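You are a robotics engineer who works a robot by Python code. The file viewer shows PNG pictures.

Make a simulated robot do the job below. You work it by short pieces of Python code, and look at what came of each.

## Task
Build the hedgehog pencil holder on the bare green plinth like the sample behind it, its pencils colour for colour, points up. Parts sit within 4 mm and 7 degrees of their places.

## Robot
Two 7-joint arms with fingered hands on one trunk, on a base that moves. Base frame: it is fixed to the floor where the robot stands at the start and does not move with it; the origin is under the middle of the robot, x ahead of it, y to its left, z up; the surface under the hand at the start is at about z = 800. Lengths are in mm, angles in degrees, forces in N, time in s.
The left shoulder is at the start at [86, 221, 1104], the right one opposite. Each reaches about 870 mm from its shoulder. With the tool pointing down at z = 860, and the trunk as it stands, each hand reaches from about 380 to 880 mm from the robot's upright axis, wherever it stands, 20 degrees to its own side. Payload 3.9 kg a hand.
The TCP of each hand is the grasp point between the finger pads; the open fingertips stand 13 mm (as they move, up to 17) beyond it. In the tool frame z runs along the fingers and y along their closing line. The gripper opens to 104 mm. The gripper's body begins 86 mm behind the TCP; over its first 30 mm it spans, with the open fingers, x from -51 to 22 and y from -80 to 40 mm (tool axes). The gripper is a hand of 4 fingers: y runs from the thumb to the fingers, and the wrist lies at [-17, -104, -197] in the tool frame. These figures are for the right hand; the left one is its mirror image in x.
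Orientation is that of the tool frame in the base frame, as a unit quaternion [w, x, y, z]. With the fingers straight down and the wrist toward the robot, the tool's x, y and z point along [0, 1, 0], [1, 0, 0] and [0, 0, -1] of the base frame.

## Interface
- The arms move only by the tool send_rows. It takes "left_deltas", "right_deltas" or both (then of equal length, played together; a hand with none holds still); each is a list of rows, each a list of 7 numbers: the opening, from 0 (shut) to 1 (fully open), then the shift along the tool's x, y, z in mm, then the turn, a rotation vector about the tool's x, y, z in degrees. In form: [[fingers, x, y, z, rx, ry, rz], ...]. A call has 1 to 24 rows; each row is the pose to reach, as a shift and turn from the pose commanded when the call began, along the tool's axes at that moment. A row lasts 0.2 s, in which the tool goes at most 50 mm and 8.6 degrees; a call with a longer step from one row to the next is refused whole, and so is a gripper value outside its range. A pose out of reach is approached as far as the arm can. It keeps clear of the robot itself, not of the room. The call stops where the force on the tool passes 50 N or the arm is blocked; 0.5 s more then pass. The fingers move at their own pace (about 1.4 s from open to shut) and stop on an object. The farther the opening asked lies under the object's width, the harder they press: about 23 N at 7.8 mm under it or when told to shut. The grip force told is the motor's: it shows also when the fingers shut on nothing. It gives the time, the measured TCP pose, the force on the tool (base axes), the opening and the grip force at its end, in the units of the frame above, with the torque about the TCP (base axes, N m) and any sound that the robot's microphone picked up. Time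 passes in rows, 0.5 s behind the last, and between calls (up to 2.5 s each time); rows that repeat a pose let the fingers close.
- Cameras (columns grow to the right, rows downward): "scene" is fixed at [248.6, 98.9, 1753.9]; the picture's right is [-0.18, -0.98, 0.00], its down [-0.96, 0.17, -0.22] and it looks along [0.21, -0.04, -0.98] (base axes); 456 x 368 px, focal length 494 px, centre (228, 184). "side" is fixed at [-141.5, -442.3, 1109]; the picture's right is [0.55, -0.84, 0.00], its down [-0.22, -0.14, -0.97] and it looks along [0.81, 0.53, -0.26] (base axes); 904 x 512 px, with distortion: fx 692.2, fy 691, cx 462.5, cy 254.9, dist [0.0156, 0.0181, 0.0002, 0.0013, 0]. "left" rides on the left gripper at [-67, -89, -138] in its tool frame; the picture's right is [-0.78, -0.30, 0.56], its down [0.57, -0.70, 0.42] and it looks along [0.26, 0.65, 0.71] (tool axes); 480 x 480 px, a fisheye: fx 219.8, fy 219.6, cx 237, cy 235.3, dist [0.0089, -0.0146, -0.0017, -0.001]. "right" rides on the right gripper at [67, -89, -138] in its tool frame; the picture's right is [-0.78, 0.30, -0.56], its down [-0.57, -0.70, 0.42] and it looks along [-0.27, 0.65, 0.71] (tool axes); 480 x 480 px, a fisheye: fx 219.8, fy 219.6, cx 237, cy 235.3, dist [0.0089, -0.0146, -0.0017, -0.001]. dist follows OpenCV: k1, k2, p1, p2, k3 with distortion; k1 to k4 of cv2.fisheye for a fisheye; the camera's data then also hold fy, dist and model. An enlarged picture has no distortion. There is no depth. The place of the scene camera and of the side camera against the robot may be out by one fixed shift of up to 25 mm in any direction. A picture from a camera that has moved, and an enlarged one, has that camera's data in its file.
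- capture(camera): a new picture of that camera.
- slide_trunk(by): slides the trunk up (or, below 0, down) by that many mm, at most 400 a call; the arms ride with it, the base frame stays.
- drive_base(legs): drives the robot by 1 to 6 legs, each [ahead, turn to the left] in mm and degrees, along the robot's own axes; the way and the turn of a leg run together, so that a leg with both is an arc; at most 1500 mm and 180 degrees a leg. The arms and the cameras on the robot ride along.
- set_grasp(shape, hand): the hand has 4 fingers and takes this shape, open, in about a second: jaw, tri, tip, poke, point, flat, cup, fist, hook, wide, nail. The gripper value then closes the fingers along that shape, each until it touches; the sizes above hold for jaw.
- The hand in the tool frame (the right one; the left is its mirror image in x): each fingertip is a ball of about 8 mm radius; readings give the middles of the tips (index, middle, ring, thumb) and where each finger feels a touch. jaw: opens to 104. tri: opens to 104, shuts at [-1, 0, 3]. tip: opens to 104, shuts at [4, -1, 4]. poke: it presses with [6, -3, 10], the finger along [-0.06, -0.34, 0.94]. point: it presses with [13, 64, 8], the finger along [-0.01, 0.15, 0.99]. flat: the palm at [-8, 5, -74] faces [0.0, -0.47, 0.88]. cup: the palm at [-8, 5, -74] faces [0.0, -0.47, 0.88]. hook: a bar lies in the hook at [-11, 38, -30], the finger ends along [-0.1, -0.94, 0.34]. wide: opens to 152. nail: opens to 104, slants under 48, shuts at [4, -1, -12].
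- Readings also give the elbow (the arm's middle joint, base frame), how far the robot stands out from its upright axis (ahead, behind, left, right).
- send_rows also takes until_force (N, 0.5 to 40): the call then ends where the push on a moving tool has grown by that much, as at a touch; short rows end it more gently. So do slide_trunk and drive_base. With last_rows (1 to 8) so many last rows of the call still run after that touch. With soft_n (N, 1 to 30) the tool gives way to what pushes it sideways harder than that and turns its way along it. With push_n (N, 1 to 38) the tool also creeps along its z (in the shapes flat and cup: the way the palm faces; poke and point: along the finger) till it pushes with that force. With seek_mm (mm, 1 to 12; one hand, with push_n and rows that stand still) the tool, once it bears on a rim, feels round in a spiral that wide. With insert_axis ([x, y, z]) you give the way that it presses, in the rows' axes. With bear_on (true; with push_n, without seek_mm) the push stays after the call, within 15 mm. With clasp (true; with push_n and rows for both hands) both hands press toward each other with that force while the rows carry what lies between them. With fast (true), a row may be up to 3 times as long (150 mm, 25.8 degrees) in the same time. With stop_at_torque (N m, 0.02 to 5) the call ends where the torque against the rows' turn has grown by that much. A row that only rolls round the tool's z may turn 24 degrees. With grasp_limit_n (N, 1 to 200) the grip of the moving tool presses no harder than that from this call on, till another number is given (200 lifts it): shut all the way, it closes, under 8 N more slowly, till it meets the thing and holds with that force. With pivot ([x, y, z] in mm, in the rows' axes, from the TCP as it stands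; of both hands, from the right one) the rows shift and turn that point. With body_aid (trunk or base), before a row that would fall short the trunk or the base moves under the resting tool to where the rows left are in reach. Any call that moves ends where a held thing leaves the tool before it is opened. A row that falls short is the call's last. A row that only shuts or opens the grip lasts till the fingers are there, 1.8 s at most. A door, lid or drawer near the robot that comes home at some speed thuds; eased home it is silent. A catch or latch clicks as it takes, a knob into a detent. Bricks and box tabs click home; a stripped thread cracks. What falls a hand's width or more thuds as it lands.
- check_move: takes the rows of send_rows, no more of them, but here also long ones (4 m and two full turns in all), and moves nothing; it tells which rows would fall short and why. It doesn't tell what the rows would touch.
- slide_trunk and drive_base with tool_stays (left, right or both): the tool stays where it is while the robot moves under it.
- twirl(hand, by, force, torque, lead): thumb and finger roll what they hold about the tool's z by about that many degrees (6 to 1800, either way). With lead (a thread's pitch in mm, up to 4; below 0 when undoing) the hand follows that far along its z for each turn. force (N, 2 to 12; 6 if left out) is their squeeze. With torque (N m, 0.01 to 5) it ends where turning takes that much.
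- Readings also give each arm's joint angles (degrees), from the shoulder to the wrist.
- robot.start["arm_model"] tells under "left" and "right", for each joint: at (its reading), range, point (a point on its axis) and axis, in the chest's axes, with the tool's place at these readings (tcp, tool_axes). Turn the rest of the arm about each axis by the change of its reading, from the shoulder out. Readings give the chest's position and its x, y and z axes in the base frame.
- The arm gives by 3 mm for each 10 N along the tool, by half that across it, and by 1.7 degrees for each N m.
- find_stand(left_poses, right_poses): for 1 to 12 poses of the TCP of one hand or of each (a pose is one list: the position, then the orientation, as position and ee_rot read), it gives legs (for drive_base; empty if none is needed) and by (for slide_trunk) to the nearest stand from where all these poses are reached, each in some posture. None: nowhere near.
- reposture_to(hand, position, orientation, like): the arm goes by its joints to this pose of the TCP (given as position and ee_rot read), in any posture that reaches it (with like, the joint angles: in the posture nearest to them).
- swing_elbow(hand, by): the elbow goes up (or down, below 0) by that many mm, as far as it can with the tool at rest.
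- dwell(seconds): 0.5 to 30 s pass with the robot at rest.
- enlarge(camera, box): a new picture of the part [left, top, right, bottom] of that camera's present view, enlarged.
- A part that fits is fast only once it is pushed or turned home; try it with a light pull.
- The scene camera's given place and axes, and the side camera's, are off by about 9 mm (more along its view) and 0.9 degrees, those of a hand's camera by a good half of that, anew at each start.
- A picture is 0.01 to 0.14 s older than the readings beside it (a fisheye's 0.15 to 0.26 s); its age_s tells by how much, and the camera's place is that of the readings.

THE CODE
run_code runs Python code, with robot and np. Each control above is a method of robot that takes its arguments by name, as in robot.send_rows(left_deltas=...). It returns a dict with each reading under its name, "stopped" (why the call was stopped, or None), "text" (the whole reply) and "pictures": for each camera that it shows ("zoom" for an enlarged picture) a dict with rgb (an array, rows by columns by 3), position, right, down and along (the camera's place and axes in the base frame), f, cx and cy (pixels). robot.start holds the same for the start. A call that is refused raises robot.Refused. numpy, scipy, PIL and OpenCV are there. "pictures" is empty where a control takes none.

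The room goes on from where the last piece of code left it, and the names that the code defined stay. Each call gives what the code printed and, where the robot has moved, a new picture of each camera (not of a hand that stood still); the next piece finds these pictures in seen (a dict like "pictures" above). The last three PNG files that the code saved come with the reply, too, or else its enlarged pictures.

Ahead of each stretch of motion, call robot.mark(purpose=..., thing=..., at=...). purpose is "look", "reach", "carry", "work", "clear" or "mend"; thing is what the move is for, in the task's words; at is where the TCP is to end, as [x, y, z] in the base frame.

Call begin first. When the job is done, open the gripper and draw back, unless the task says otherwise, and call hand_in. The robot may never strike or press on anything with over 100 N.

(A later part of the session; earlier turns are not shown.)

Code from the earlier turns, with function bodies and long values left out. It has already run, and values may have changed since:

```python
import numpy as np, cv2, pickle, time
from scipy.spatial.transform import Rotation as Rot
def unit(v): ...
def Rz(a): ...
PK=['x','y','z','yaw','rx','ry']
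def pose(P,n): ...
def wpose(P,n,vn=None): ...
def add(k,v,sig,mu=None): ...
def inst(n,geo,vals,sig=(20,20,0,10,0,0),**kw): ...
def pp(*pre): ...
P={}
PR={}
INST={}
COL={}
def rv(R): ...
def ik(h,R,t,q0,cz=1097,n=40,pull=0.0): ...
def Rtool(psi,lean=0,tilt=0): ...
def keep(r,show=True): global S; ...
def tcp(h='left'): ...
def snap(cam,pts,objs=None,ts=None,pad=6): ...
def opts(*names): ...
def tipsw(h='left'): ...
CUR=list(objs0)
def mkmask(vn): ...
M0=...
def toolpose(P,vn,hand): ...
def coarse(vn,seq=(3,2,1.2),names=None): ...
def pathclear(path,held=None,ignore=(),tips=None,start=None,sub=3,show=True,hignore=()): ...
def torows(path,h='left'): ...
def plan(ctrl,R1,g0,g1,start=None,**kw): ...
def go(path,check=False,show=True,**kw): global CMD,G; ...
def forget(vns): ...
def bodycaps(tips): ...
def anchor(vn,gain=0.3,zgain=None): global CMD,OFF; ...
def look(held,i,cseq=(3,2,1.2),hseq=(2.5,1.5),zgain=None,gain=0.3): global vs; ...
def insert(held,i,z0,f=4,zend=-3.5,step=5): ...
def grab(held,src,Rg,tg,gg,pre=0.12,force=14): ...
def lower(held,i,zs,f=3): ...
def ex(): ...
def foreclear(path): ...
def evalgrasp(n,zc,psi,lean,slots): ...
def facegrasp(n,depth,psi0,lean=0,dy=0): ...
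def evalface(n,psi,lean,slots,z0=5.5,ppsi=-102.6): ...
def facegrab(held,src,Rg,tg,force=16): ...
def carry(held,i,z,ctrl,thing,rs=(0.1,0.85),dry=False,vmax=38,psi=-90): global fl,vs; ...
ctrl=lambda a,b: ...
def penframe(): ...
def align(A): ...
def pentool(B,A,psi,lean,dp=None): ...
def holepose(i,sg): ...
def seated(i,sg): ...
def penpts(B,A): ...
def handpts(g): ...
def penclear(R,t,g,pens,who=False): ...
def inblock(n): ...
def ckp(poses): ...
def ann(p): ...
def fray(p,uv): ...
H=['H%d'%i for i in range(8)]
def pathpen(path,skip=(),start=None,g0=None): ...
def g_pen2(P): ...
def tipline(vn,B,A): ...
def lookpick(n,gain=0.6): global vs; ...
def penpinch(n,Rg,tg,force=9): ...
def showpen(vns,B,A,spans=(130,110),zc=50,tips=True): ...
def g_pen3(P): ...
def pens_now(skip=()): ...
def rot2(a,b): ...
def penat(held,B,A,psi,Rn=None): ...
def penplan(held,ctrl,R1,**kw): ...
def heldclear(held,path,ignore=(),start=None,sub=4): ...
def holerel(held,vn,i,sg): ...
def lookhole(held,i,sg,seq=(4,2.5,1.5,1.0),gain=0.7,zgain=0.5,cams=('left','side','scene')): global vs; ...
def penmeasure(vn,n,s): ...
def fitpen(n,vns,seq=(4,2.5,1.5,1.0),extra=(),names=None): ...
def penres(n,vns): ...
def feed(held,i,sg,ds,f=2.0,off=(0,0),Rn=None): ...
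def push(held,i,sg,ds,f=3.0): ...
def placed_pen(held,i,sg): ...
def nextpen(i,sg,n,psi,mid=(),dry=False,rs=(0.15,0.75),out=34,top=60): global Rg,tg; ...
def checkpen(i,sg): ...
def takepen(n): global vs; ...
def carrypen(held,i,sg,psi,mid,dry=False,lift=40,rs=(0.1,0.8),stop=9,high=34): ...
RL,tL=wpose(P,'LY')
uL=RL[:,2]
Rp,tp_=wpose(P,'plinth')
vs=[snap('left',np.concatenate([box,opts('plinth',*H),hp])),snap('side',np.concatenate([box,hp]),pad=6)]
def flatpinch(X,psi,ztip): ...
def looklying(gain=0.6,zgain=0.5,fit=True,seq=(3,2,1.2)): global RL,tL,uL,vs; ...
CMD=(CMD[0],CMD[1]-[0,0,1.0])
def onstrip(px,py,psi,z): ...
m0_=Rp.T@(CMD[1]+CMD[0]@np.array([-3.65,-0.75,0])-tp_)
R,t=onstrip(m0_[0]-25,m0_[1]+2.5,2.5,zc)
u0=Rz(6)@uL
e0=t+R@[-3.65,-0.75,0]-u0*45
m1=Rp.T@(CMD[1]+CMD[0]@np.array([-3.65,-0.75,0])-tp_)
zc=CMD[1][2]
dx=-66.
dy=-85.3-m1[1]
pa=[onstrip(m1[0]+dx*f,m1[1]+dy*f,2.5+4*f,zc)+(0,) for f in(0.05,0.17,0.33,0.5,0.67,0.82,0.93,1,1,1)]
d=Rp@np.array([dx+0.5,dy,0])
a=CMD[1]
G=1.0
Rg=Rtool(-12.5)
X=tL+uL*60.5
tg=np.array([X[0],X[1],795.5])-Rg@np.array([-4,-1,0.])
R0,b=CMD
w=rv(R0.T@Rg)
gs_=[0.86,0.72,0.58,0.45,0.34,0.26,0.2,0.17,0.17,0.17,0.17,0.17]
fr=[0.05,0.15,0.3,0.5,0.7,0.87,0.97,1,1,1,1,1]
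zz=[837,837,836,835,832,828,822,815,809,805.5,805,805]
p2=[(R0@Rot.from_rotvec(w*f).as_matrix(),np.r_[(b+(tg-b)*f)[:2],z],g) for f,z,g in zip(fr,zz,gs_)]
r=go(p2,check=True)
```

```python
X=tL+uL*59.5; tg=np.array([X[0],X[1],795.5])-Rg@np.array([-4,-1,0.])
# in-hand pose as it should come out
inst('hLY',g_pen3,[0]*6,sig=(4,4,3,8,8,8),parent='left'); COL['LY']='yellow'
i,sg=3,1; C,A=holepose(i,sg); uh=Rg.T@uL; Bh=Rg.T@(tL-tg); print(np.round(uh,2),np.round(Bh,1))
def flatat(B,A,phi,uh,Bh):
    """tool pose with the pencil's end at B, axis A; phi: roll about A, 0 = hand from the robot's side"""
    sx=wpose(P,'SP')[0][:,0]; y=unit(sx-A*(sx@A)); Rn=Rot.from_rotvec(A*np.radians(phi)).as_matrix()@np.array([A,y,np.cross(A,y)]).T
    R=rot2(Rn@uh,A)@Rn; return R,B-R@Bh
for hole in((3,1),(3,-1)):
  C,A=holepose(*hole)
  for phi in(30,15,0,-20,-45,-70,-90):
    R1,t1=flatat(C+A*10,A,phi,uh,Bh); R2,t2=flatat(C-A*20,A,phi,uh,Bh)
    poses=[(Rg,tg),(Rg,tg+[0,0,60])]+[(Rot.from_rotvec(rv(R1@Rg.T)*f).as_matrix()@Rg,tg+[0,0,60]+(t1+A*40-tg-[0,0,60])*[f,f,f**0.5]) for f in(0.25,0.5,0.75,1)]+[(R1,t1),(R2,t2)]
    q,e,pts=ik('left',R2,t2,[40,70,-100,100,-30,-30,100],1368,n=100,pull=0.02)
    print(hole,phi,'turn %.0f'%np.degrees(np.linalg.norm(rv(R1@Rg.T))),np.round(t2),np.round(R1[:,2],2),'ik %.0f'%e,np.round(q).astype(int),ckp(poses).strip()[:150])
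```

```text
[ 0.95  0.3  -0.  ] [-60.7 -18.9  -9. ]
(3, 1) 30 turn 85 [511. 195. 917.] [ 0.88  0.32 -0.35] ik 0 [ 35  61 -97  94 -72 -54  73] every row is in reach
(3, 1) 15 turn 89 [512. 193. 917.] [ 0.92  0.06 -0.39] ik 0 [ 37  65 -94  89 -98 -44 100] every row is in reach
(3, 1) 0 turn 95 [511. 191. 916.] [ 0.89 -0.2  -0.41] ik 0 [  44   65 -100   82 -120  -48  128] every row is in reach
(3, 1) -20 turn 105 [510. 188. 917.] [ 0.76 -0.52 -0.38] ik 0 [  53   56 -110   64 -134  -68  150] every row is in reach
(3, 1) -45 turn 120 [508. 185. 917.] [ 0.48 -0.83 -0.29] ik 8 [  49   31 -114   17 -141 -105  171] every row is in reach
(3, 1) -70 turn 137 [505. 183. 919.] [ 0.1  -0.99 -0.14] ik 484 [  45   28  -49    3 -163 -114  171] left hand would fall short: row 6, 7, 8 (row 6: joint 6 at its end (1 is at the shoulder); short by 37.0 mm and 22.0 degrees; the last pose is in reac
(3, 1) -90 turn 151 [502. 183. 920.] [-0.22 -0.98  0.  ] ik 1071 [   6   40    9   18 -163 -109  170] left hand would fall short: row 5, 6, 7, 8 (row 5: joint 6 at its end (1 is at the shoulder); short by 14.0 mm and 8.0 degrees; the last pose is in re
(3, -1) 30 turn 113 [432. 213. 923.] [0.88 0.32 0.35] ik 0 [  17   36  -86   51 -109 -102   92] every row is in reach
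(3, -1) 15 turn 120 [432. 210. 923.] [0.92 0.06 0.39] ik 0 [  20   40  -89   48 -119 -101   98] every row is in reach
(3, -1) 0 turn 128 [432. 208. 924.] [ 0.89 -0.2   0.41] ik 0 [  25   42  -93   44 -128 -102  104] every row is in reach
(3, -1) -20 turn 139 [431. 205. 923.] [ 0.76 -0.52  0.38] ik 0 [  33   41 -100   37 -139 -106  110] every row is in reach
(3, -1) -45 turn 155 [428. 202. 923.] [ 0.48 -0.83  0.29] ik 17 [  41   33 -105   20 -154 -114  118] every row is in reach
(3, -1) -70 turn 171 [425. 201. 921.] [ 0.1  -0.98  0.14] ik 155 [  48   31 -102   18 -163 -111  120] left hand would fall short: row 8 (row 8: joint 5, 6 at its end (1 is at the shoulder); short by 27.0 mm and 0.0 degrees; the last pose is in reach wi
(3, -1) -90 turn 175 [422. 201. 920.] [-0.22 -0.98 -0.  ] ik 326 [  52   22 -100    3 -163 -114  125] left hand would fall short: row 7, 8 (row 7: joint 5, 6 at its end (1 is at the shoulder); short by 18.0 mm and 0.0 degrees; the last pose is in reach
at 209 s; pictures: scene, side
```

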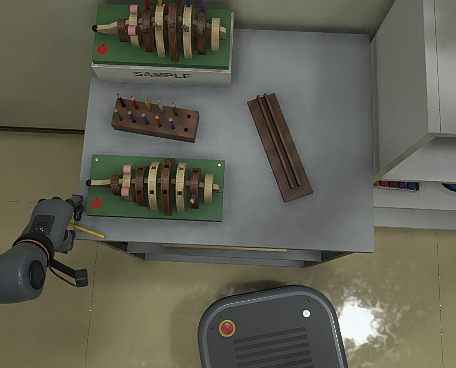

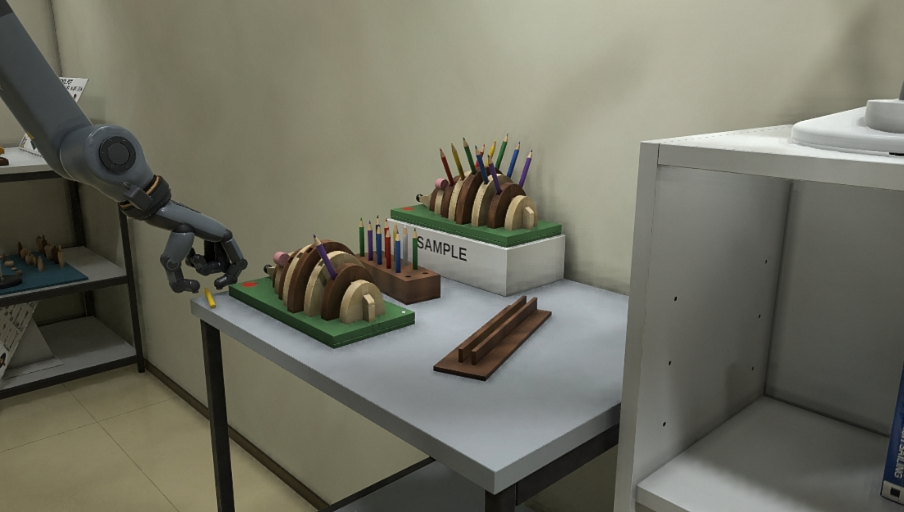

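```python
r=go([(Rg,tg+[0,0,z],G) for z in(5.5,3,3,3,3)],push_n=3); print([l for l in r['text'].split('\n') if 'push' in l or 'crept' in l or 'went' in l])
dz=tcp()[1][2]-CMD[1][2]; print('dz',dz)
looklying(0.5,1.0)
```

```text
t 210.1 rows 5  pos [420.7 370.8 796.4] read-aim [ 1.5 -0.1 -2.1] [-0.1 -0.1 -0. ] F [-0.29, 0.09, 2.27] open 18.1 grip 0.0
   tips [[-9.2, 16.2, -12.2], [10.6, -2.9, -45.3], [29.6, -7.1, -55.0], [-1.2, -18.0, -12.9]] touch [[-8.6, 15.4, -3.5], None, None, [-5.5, -13.1, -3.2]] q [ 33  75 -95  80 -81 -11 171] chest z 1368.7 []
[]
dz -2.1000000000000227
Tl127 e0=-0.02(0.04) e1=-0.14(0.07) e2=0.02(0.04) e3=-1.29(0.14) e4=-0.03(0.05) e5=-1.75(0.16)
true-aim [ 0.18 -0.11 -3.85] [-0.11 -0.21  0.02]
  left_199 -2:0.05(30) -1:-0.07(38) 1:0.18(7) 2:-0.52(6) |  side_200 -2:0.05(38) -1:-0.02(38) 1:-0.21(7) 2:0.14(7) 3:-0.03(7) |  scene_201 -2:-0.02(25) -1:0.07(27) 1:0.20(7) |
LY x=387.56(0.24) y=315.67(0.20) z=804.54(0.22) yaw=-30.08(0.28) rx=-90.00(0.00)
plinth coords: end [-92.8 -99.5 -12.5] point [-177.7  -72.7  -12.5]
tip 0 along 59.8 across 18.1 above axis 2.4
tip 3 along 57.1 across -16.9 above axis 2.9
at 210 s; pictures: scene, left, side, a.png
```

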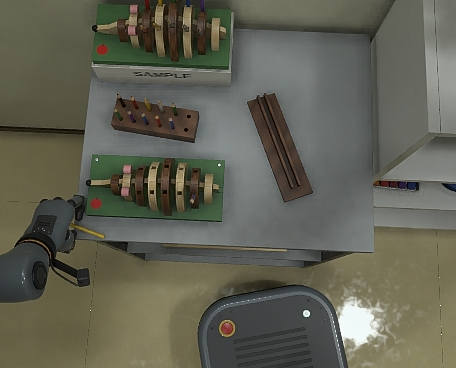

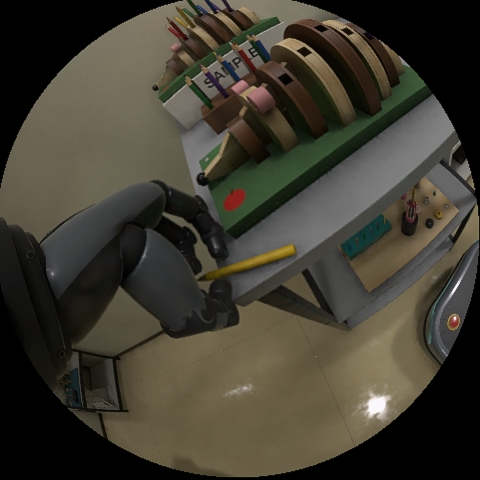

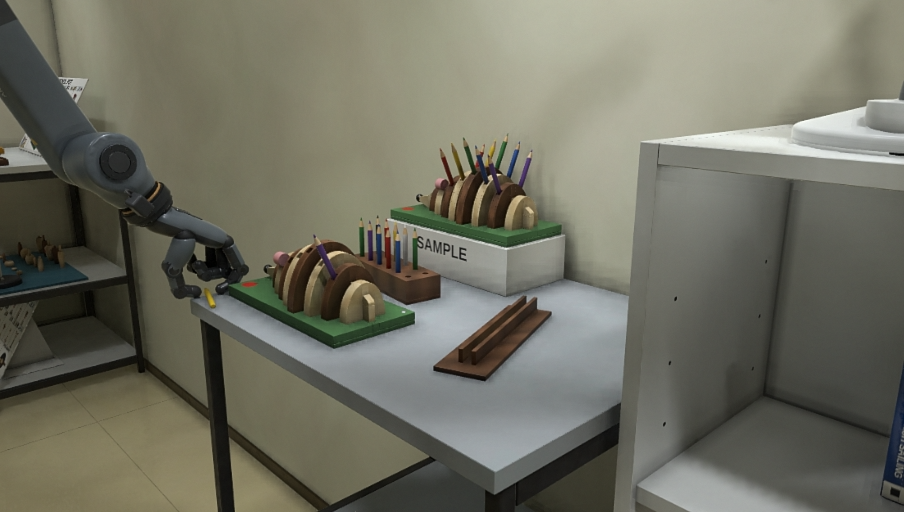

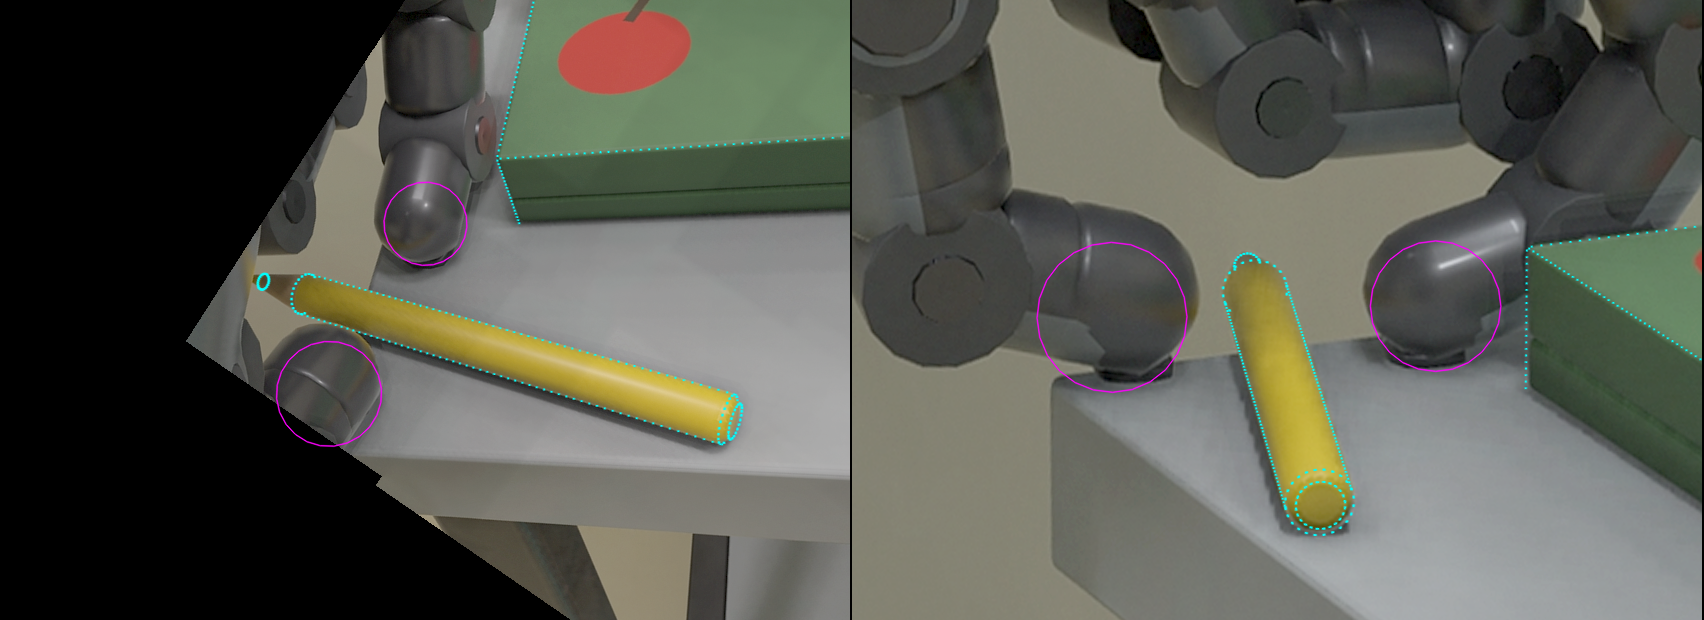

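```python
r=go([CMD+(0.0,)],push_n=3,grasp_limit_n=5)
looklying(0.5,1.0,seq=(5,4,3,2,1.2))
```

```text
t 210.8 rows 1  pos [421.2 370.6 796. ] read-aim [ 1.9 -0.2  1.4] [-0.  0. -0.] F [0.5, 0.5, 1.0] open 7.7 grip 0.1
   tips [[-8.7, 7.9, -11.9], [10.6, -2.9, -45.3], [29.6, -7.1, -55.0], [-0.8, -13.0, -13.7]] touch [[-8.1, 8.2, -5.3], None, None, [-5.5, -7.6, -5.2]] q [ 33  75 -95  80 -81 -11 171] chest z 1368.7 []
Tl129 e0=-0.05(0.04) e1=-0.21(0.07) e2=0.03(0.04) e3=-0.97(0.14) e4=-0.08(0.05) e5=-1.82(0.16)
true-aim [ 0.91 -0.31 -0.47] [-0.08 -0.18  0.02]
  left_202 -2:0.07(27) -1:-0.06(37) 1:0.09(7) 2:-0.53(2) |  side_203 -2:0.04(28) -1:-0.05(31) 1:-0.21(7) 2:0.04(2) |  scene_204 -2:-0.01(25) -1:0.09(27) 1:0.10(7) |
LY x=387.63(0.25) y=315.74(0.20) z=804.50(0.26) yaw=-30.06(0.36) rx=-90.00(0.00)
plinth coords: end [-92.9 -99.4 -12.5] point [-177.8  -72.6  -12.5]
tip 0 along 57.8 across 10.9 above axis 1.6
tip 3 along 59.0 across -11.5 above axis 3.3
at 211 s; pictures: scene, left, side, a.png
```

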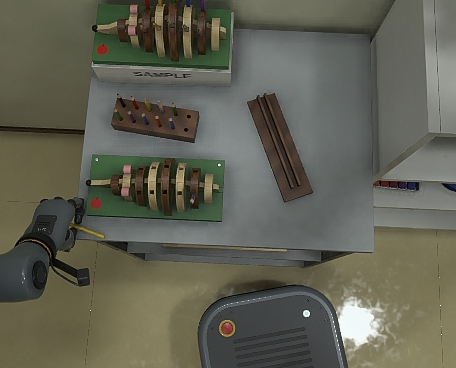

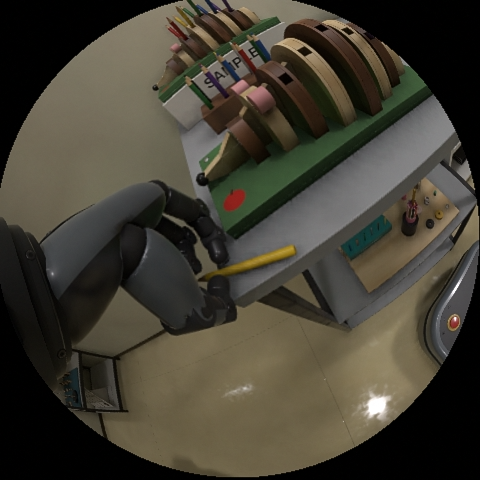

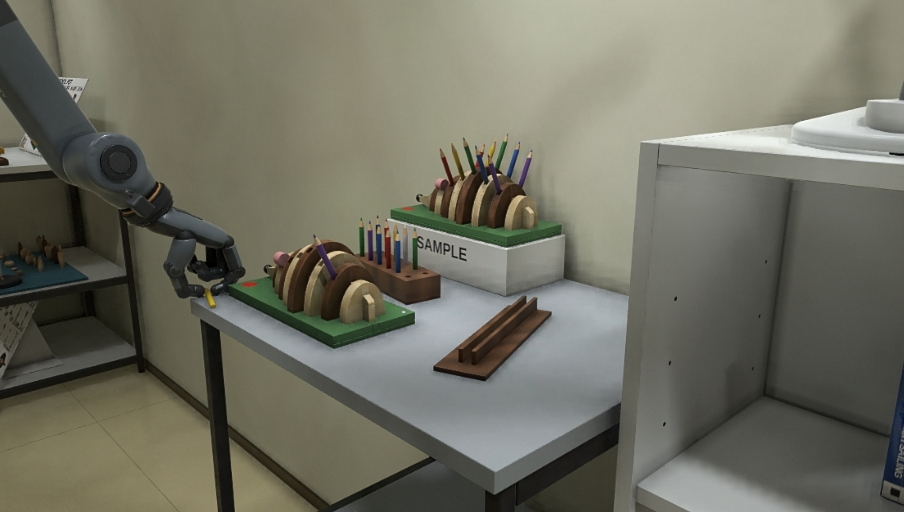

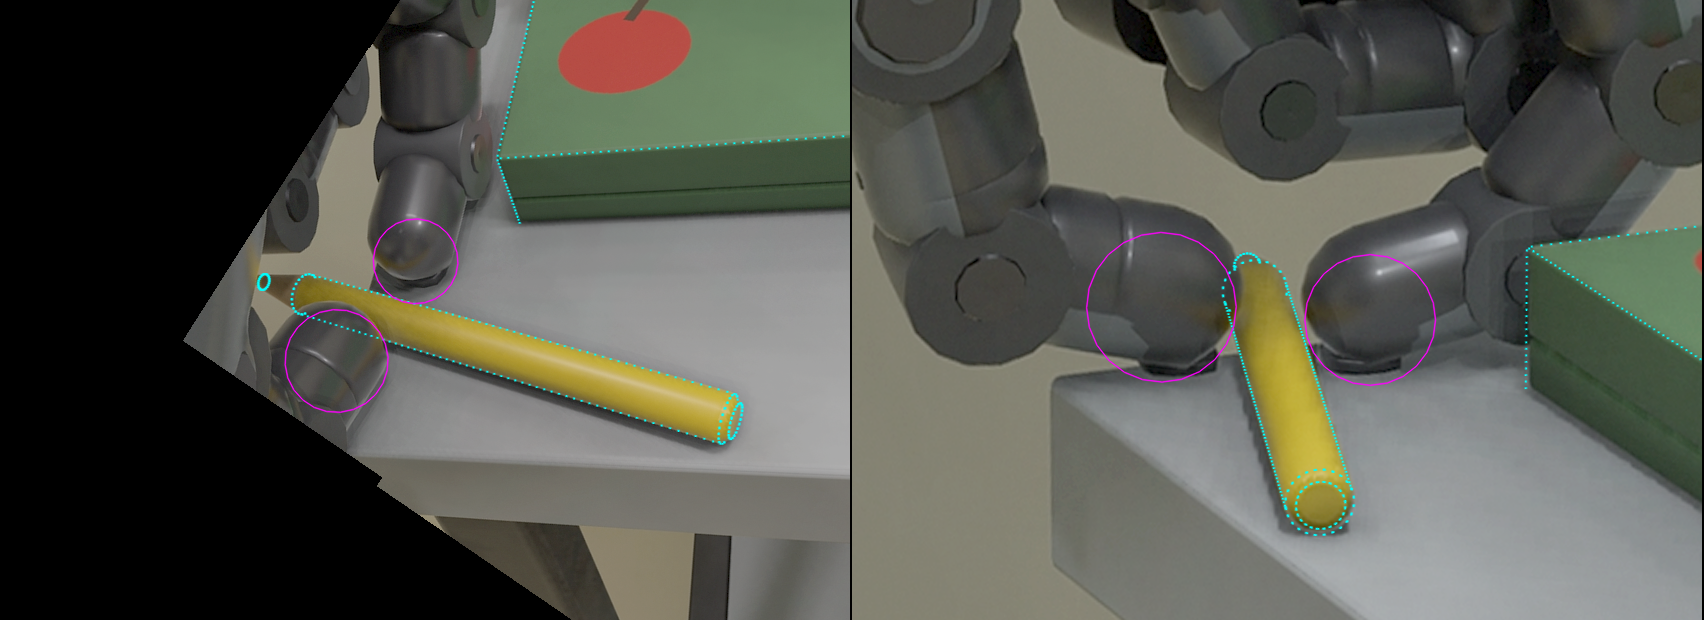

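```python
r=go([CMD+(0.0,)]*4,push_n=3,grasp_limit_n=5)
looklying(0.5,1.0,seq=(5,4,3,2,1.2))
```

```text
t 212.1 rows 4  pos [420.6 370.7 795.9] read-aim [0.8 0.  1.7] [ 0.   0.1 -0. ] F [0.28, -0.14, 2.96] open 2.9 grip 4.7
   tips [[-7.3, 6.6, -11.5], [11.0, -2.9, -54.5], [29.1, -7.3, -62.1], [0.0, -11.5, -13.9]] touch [[-4.6, 0.7, -6.8], None, None, [-2.9, -5.8, -8.9]] q [ 33  75 -95  80 -81 -11 171] chest z 1368.7 []
Tl131 e0=-0.03(0.04) e1=-0.14(0.07) e2=0.02(0.04) e3=-1.27(0.14) e4=-0.09(0.05) e5=-1.92(0.16)
true-aim [-0.44 -0.07 -0.2 ] [-0.02 -0.02 -0.01]
  left_205 -2:0.05(27) -1:-0.05(31) 1:0.05(8) 2:-0.26(2) |  side_206 -2:0.05(28) -1:-0.03(29) 1:-0.31(8) 2:-0.09(2) |  scene_207 -2:-0.03(24) -1:0.06(26) 1:0.08(7) |
LY x=383.97(0.25) y=317.81(0.20) z=804.63(0.27) yaw=-32.98(0.38) rx=-90.00(0.00)
plinth coords: end [ -94.1 -103.4  -12.4] point [-177.5  -72.4  -12.4]
tip 0 along 59.0 across 9.6 above axis 0.9
tip 3 along 59.5 across -9.9 above axis 3.2
at 212 s; pictures: scene, left, side, a.png
```

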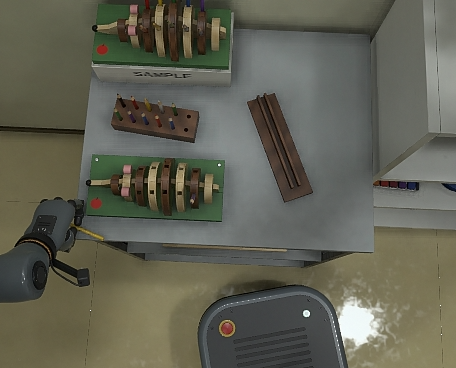

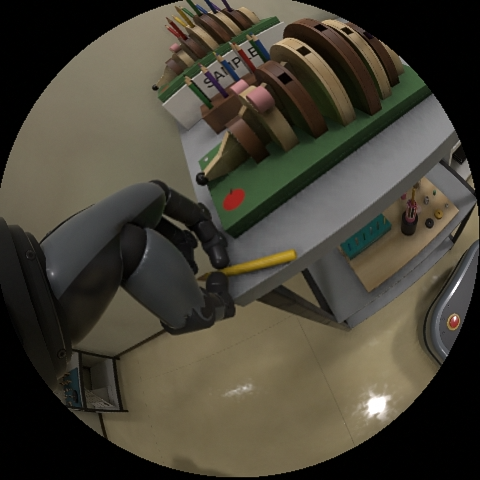

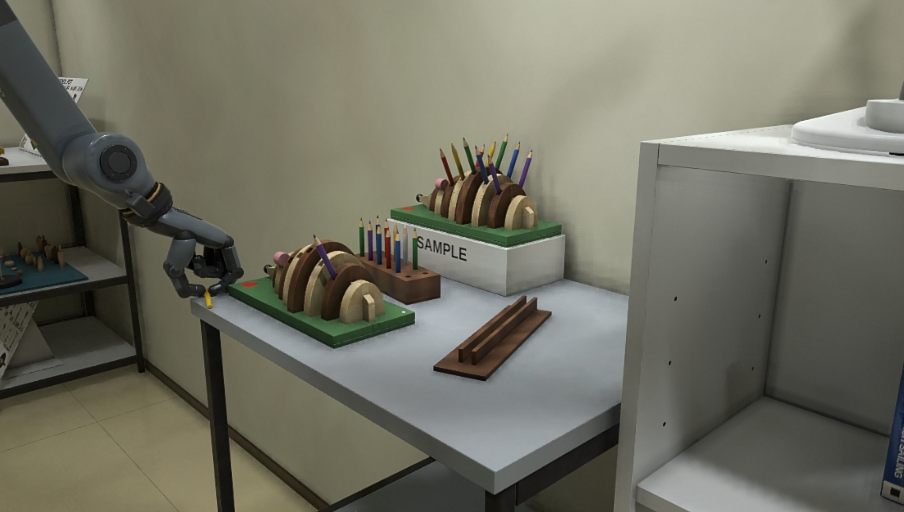

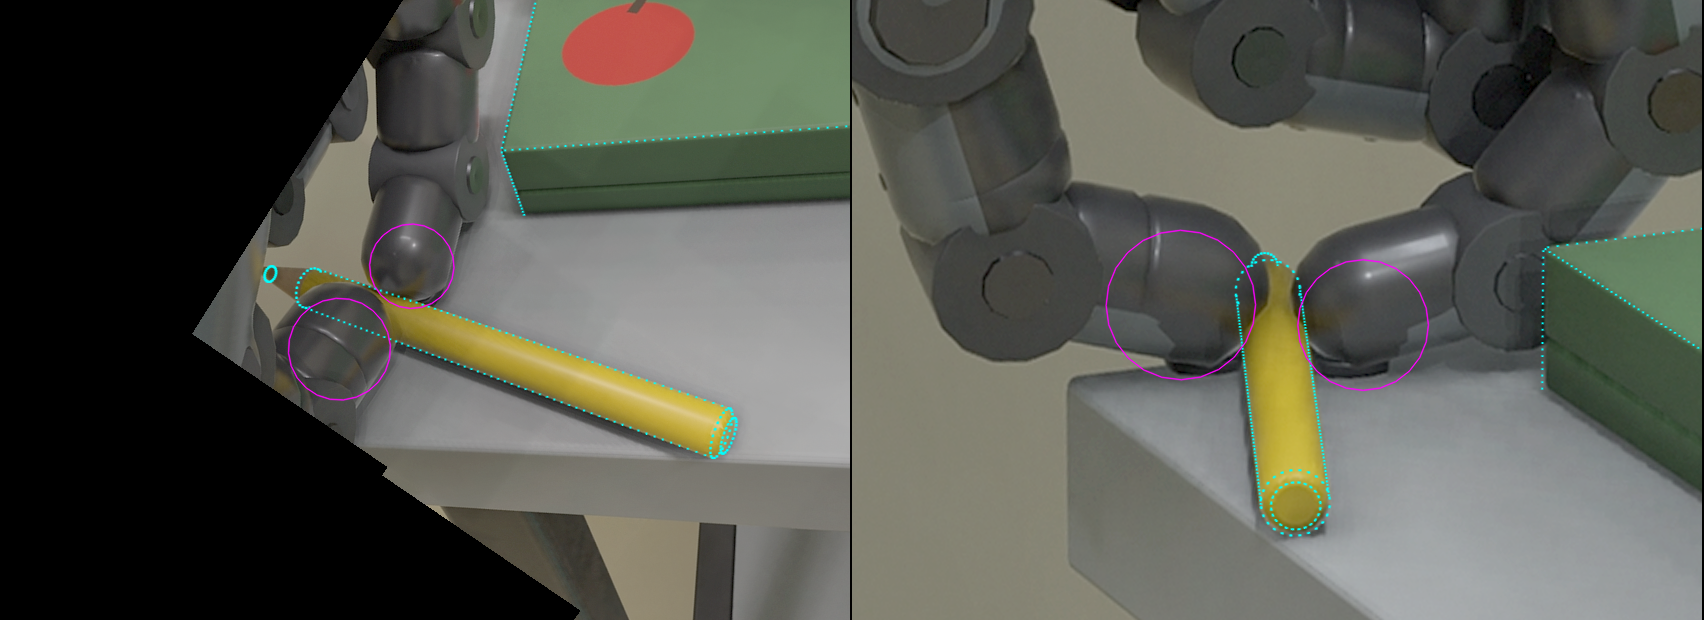

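```python
R0,t0=toolpose(P,vs[0],'left'); CUR.remove('LY'); CUR.append('hLY')
# pencil frame with its axis near tool x: keep yaw and rx free, roll fixed
INST['hLY']=dict(geo=lambda P:g_penx(P),parent='left')
src30='''
RX=np.array([[0,0,1.],[0,1,0],[-1,0,0]])
'''
uh=R0.T@uL; Bh=R0.T@(tL-t0); print(np.round(uh,3),np.round(Bh,1))
INST['hLY']=dict(geo=g_pen3,parent='left')
for k,v,s in zip(PK,list(Bh)+[np.degrees(np.arctan2(uh[1],uh[0])),0,90.],(3,5,5,8,0,8)): add('hLY.'+k,v,s)
print(np.round(pose(P,'hLY')[0][:,2],3))
a=CMD[1]; r=go([(CMD[0],a+[0,0,z],0) for z in(3,5,5,5)])
src30='''
def lookheld(held,seq=(4,3,2,1.2),gain=0.5,zgain=0.4):
    global vs
    forget(vs); o=opts(held); o=np.concatenate([o+d for d in([0,0,0],[8,0,0],[-8,0,0],[0,0,8],[0,0,-8])]+[tipsw()[[0,3]]])
    vs=[snap('left',np.concatenate([o,opts('plinth',*H)])),snap('side',o,pad=16),snap('scene',o,pad=8)]
    for vn in vs: mkmask(vn)
    coarse(vs[0],(4,3,2,1.2),['plinth']+H); anchor(vs[0],gain,zgain); fitpen(held,vs,seq); penres(held,vs); pp(held)
    Rh,th=pose(P,held); F=np.array(S['left_fingertips']); print('tips in pencil frame',np.round((F[[0,3]]-th)@Rh,1).tolist())
    R,t=wpose(P,held,vs[0]); print('end',np.round(t,1),'axis',np.round(R[:,2],3)); showpen(vs[:2],t,R[:,2],(130,80),48)
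'''
exec(src30); open('lib30.py','w').write(src30); lookheld('hLY')
```

```text
[0.94 0.35 0.  ] [-59.2 -23.1 -10.7]
[0.94 0.35 0.  ]
t 213.1 rows 4  pos [419.7 369.7 798.3] read-aim [ 0.1 -0.9 -0.7] [ 0.1  0.2 -0. ] F [-0.56, -0.55, 0.04] open 2.1 grip 5.0
   tips [[-7.3, 6.6, -11.5], [11.4, -2.4, -54.5], [30.3, -6.0, -61.9], [0.0, -11.5, -13.9]] touch [[-4.2, -0.3, -5.9], None, None, [-2.7, -5.8, -10.1]] q [ 33  75 -95  81 -79 -11 169] chest z 1368.6 []
true-aim [-0.79  0.21 -1.92] [0.01 0.05 0.02]
  left_208 -2:0.26(26) -1:0.14(30) 1:0.06(8) 2:-0.58(1) |  side_209 -2:-0.18(27) -1:-0.28(28) 1:0.21(8) 2:0.49(3) 3:0.43(2) |  scene_210 -2:-0.11(24) -1:-0.04(27) 1:-0.22(7) |
hLY x=-59.12(0.22) y=-23.45(0.26) z=-9.07(0.35) yaw=21.08(0.47) ry=91.25(0.56)
tips in pencil frame [[1.1, 9.4, 59.2], [3.5, -10.1, 59.6]]
end [383.1 318.2 806.1] axis [0.55 0.83 0.02]
at 213 s; pictures: scene, left, side, a.png
```

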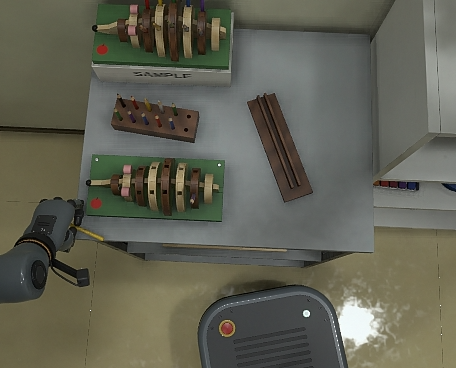

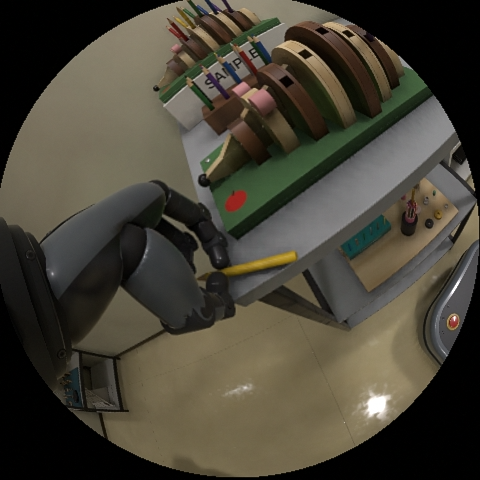

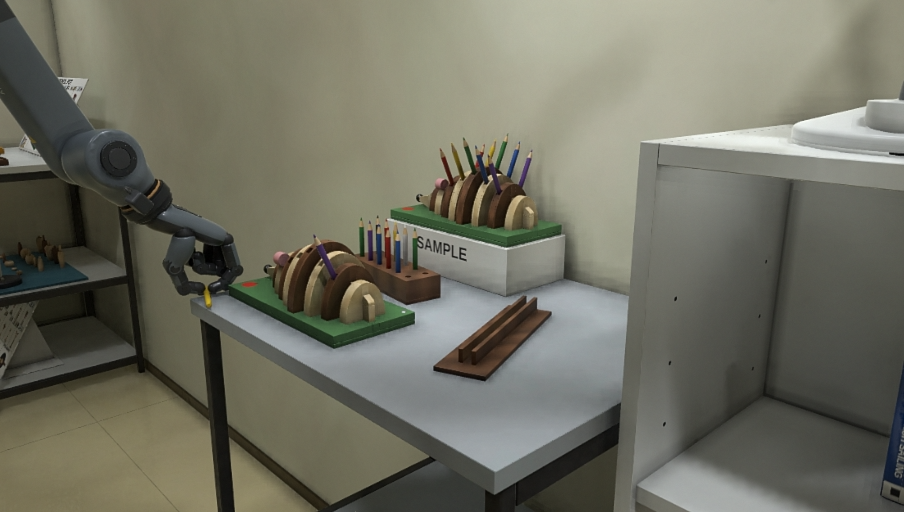

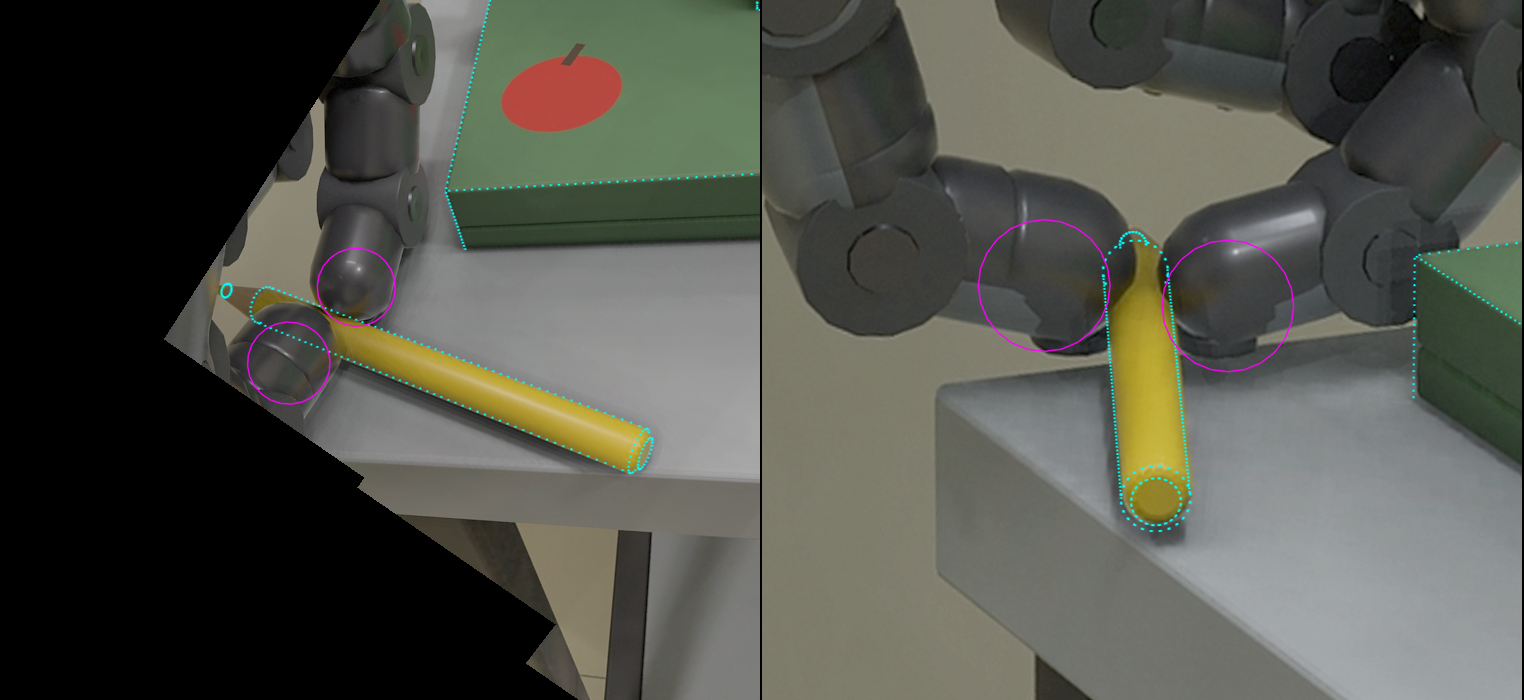

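```python
bodycaps_tip=bodycaps
def nailtips(g):
    h=(104*g+15)/2+1.5; return np.array([[-7.5,h-2,-12],[11,-2.4,-54.5],[30,-6,-62],[0,-h-2,-13.9]])
def bodycaps(tips):
    tips=np.array(tips,float)
    if tips[0][2]>-5: return bodycaps_tip(tips)
    A=np.array; ix=tips[0]; th=tips[3]; dip=A([ix[0]-1,ix[1]+17.5,-17.5]); pip=A([-11,ix[1]*.7+37.5,-37.]); mcp=A([-13,32,-80.]); ip=A([0,th[1]-22,-19.]); mp=A([-1,th[1]*.5-36,-50.])
    caps=[(ix,dip,8.,'indextip'),(dip,pip,10.,'index'),(pip,mcp,10.,'indexbase'),(th,ip,9.,'thumbtip'),(ip,mp,12.,'thumb'),(mp,mp+A([0,0,-5.]),13.,'thumbMP'),(mp+A([2,2,-18.]),A([-2,-35,-100.]),19.,'thumbbase')]
    return caps+bodycaps_tip(tips)[7:]
Rh,Bh=pose(P,'hLY'); uh=Rh[:,2]; i,sg=3,1; C,A=holepose(i,sg)
for phi in(25,10,0,-10,-20):
    pa=[flatat(C+A*d,A,phi,uh,Bh)+(g,) for d,g in((10,0),(-10,0),(-20,0),(-20,0.13))]; R,t=pa[2][:2]
    print('phi',phi,'cam',np.round(t+R@M0['left'][1]),'wrist',np.round(t+R@[17,-104,-197]),end=' '); pathclear(pa[1:],tips=nailtips,start=pa[0][:2],g0=0)
phi=0; R1,t1=flatat(C+A*10,A,phi,uh,Bh); a=CMD[1]
p0=[(CMD[0],a+[0,0,z],0) for z in(8,18,30)]
p=plan([a+[8,-10,75],a+[50,-70,150],t1+A*55+[-15,20,0],t1+A*22,t1+A*7],R1,0,0,start=p0[-1][:2],rs=(0.08,0.8),vmax=30)
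p+=[flatat(C+A*d,A,phi,uh,Bh)+(0,) for d in(12,10,10,10)]
print(len(p0+p)); heldclear('hLY',p,start=p0[-1][:2]); pathclear(p,tips=nailtips,start=p0[-1][:2],g0=0)
print([np.round(t+R@Bh).astype(int).tolist() for R,t,g in p0+p]); print(robot.check_move(left_deltas=torows((p0+p)[:24]))['text'])
```

```text
phi 25 cam [340. 225. 894.] wrist [310. 250. 990.] clearance: indextip-H4 22.5 (row 1), thumb-H3 23.1 (row 1), palm-Q6n 31.9 (row 1), cam-table 70.4 (row 1), index-wall 290.7 (row 0), indexbase-shelf 365.2 (row 0)
phi 10 cam [352. 261. 892.] wrist [331. 301. 986.] clearance: indextip-H4 21.8 (row 1), thumb-H3 25.0 (row 1), thumb-H2 25.8 (row 2), indexbase-Q6n 39.3 (row 1), cam-table 68.2 (row 1), wrist-H1 74.4 (row 1)
phi 0 cam [364. 282. 889.] wrist [352. 331. 980.] clearance: indextip-H4 21.5 (row 1), thumb-H2 25.6 (row 2), thumb-H3 26.3 (row 1), cam-table 64.3 (row 1), wrist-H1 67.1 (row 1), cam-plinth 81.2 (row 1)
phi -10 cam [379. 301. 884.] wrist [377. 357. 971.] clearance: indextip-H4 21.4 (row 1), thumb-H1 24.9 (row 2), thumb-H2 25.8 (row 2), thumb-H3 27.2 (row 1), cam-table 58.6 (row 1), cam-plinth 68.1 (row 1)
phi -20 cam [397. 316. 878.] wrist [406. 378. 961.] clearance: indextip-H4 21.4 (row 1), thumb-H1 24.0 (row 2), thumb-H2 27.3 (row 1), thumb-H3 28.0 (row 1), cam-table 51.2 (row 1), cam-plinth 51.7 (row 1)
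23
pencil to: H3 9.2 (row 17), H4 18.4 (row 15), plinth 33.5 (row 0), H1 41.4 (row 10), H2 42.7 (row 12)
clearance: index-plinth 26.0 (row 0), indextip-table 35.0 (row 0), index-SP 42.8 (row 0), indextip-H4 50.7 (row 17), thumb-H3 52.6 (row 17), index-H0 61.4 (row 2)
[[383, 318, 815], [383, 318, 825], [383, 318, 837], [386, 315, 850], [390, 307, 871], [393, 300, 884], [396, 294, 891], [399, 290, 897], [404, 286, 901], [410, 281, 904], [417, 277, 907], [426, 273, 910], [436, 267, 912], [448, 260, 916], [462, 250, 919], [480, 234, 923], [494, 208, 921], [496, 195, 906], [493, 194, 896], [491, 195, 891], [490, 195, 889], [490, 195, 889], [490, 195, 889]]
every row is in reach
left fingertips at the last pose, as now bent (base frame): [[511.0, 181.0, 943.0], [483.0, 203.0, 975.0], [486.0, 212.0, 993.0], [514.0, 200.0, 945.0]]
at 213 s; pictures: scene, side
```

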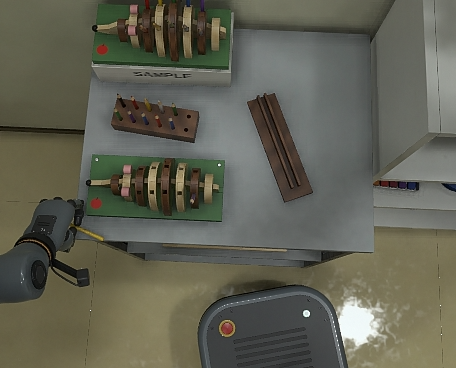

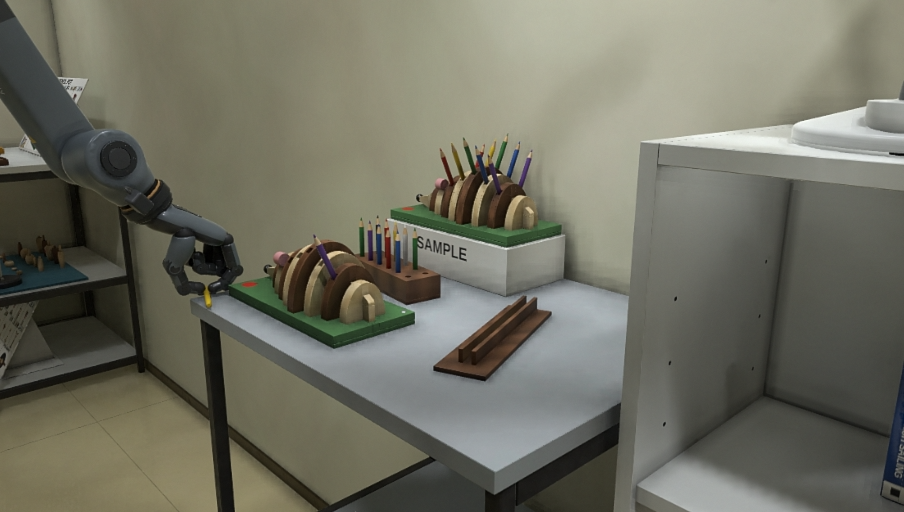

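```python
p0=[(CMD[0],a+[0,0,z],0) for z in(8,17,27)]
p=plan([a+[18,-22,62],a+[62,-85,140],t1+A*55+[-15,20,0],t1+A*24,t1+A*10],R1,0,0,start=p0[-1][:2],rs=(0.1,0.82),vmax=30)
p+=[flatat(C+A*d,A,phi,uh,Bh)+(0,) for d in(16,14,14,14)]
print(len(p0+p)); heldclear('hLY',p,start=p0[-1][:2]); w=pathclear(p,tips=nailtips,start=p0[-1][:2],g0=0); assert w>15 and len(p0+p)<=24
robot.mark(purpose='carry',thing='yellow pencil',at=[float(x) for x in flatat(C-A*26,A,phi,uh,Bh)[1]])
r=go(p0+p,check=True); held='hLY'
for k in PK: PR[held+'.'+k]=(P[held+'.'+k],PR[held+'.'+k][1])
e=lookhole(held,i,sg,(6,4,2.5,1.5,1.0)); penres(held,vs)
```

```text
23
pencil to: H3 13.1 (row 17), H4 17.8 (row 16), plinth 30.4 (row 0), H1 30.6 (row 9), H2 35.5 (row 11)
clearance: index-plinth 22.1 (row 0), indextip-table 31.2 (row 0), index-SP 39.1 (row 0), index-H0 45.7 (row 2), index-H1 47.1 (row 4), indextip-H4 54.7 (row 17)
t 217.8 rows 23  pos [527.7 185.9 946.6] read-aim [ 1.8 -0.6 -0. ] [0.3 0.4 0.1] F [-0.02, 0.32, 0.05] open 2.1 grip 4.8
   tips [[-7.3, 6.6, -11.5], [11.4, -2.4, -54.5], [30.3, -6.0, -61.9], [0.0, -11.5, -13.9]] touch [[-4.3, 0.5, -7.0], None, None, [-3.1, -5.3, -9.1]] q [  48   68 -100   86 -118  -46  131] chest z 1371.1 []
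hLY x=-59.03(0.19) y=-23.10(0.31) z=-7.45(0.37) yaw=20.70(0.58) ry=92.28(0.53)
Tl135 e0=0.03(0.06) e1=-0.08(0.09) e2=-0.01(0.04) e3=1.97(0.17) e4=0.54(0.12) e5=0.26(0.12)
true-aim [ 3.74 -0.01  0.21] [0.29 0.33 0.13]
end: along spine -0.65 outward 4.48 height 15.91 | lean spine -0.3 outward -0.6
  left_211 -2:0.00(26) -1:-0.06(28) 1:-0.08(8) 2:-0.26(4) |  side_212 -2:0.05(26) -1:0.08(24) 1:0.10(8) |  scene_213 3:0.66(5) |
at 218 s; pictures: scene, left, side, a.png
```

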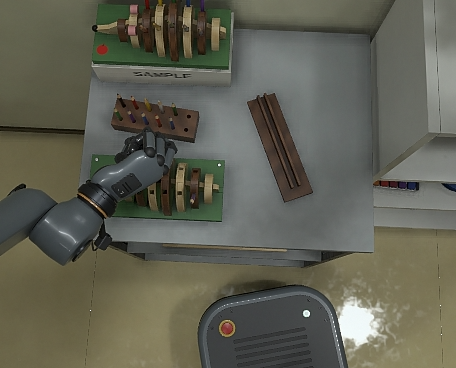

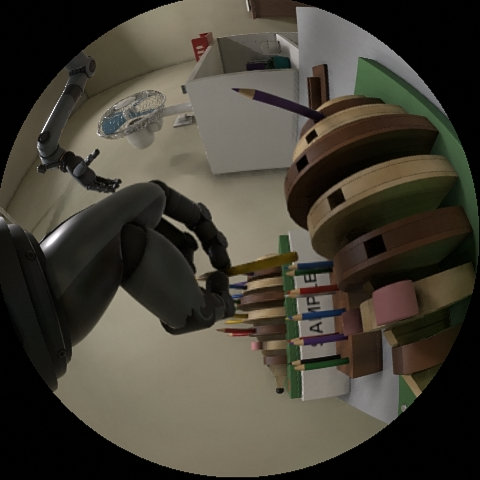

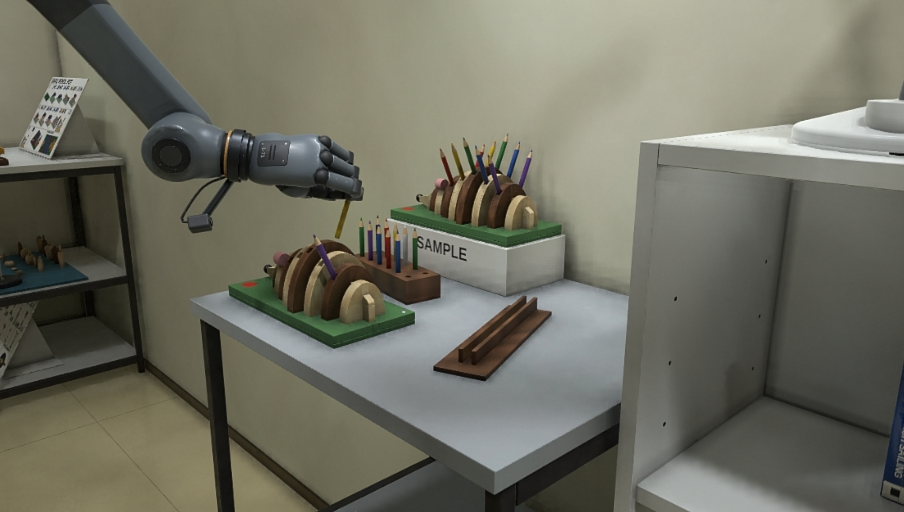

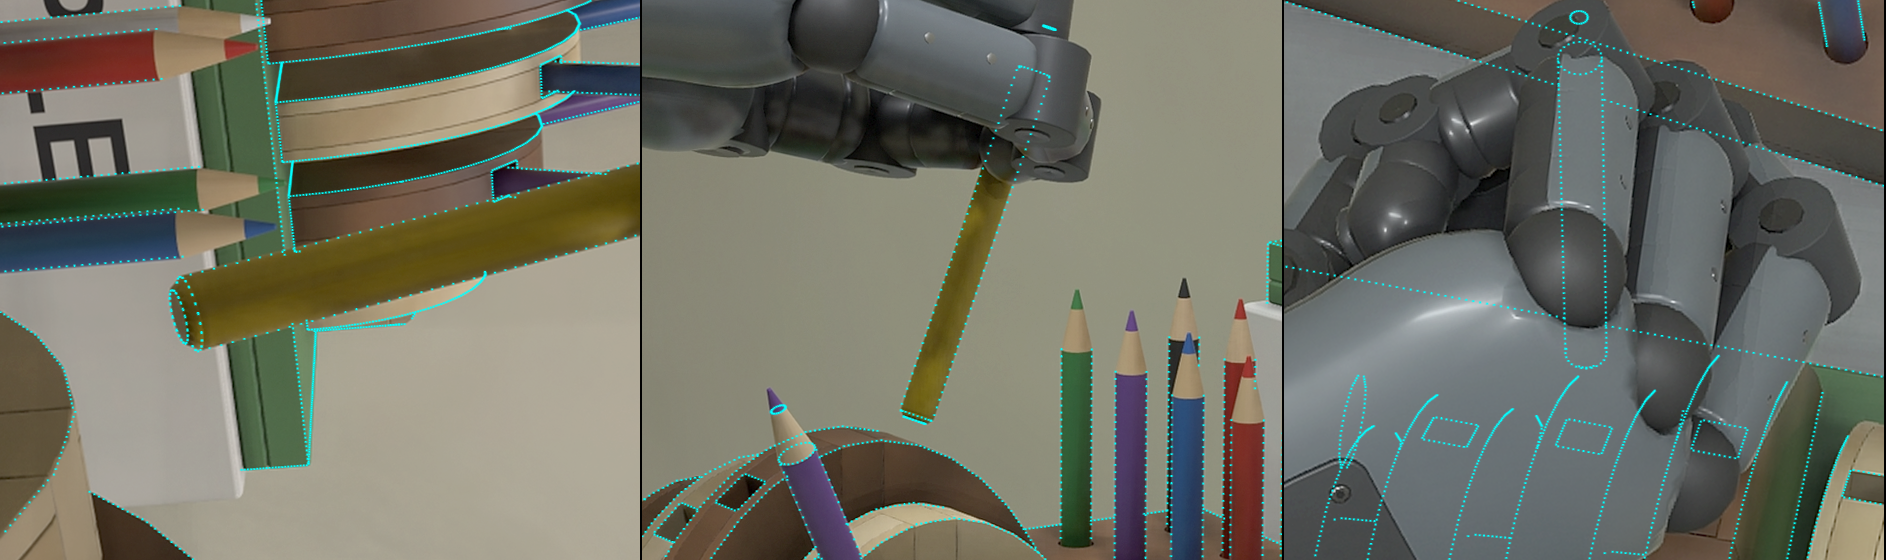

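```python
r=feed(held,i,sg,[13,9,6,5,5,5],f=2.5); e=lookhole(held,i,sg,(2.5,1.5,1.0),gain=0.9,cams=('left','side')); penres(held,vs)
```

```text
t 219.2 rows 6  pos [520.8 187.1 938.7] read-aim [-0.9 -0.1  0.4] [0.2 0.  0.3] F [0.17, -0.03, 0.15] open 2.1 grip 5.0
   tips [[-7.3, 6.6, -11.5], [11.4, -2.4, -54.5], [30.3, -6.0, -61.9], [0.0, -11.5, -13.9]] touch [[-4.2, 0.4, -7.2], None, None, [-2.8, -5.1, -8.5]] q [  47   67 -100   85 -118  -46  131] chest z 1371.1 []
hLY x=-59.04(0.23) y=-22.90(0.37) z=-7.06(0.43) yaw=20.53(0.67) ry=92.83(0.66)
Tl136 e0=0.05(0.06) e1=-0.13(0.09) e2=-0.11(0.04) e3=2.59(0.16) e4=0.35(0.11) e5=-0.57(0.11)
true-aim [ 1.7   0.26 -0.2 ] [ 0.22 -0.1   0.2 ]
end: along spine -0.57 outward 1.95 height 5.50 | lean spine -0.1 outward -0.6
  left_214 -2:0.06(26) -1:-0.05(25) 1:0.00(8) 2:0.07(2) |  side_215 -2:-0.03(24) -1:0.01(23) |
at 219 s; pictures: scene, left, side, a.png
```

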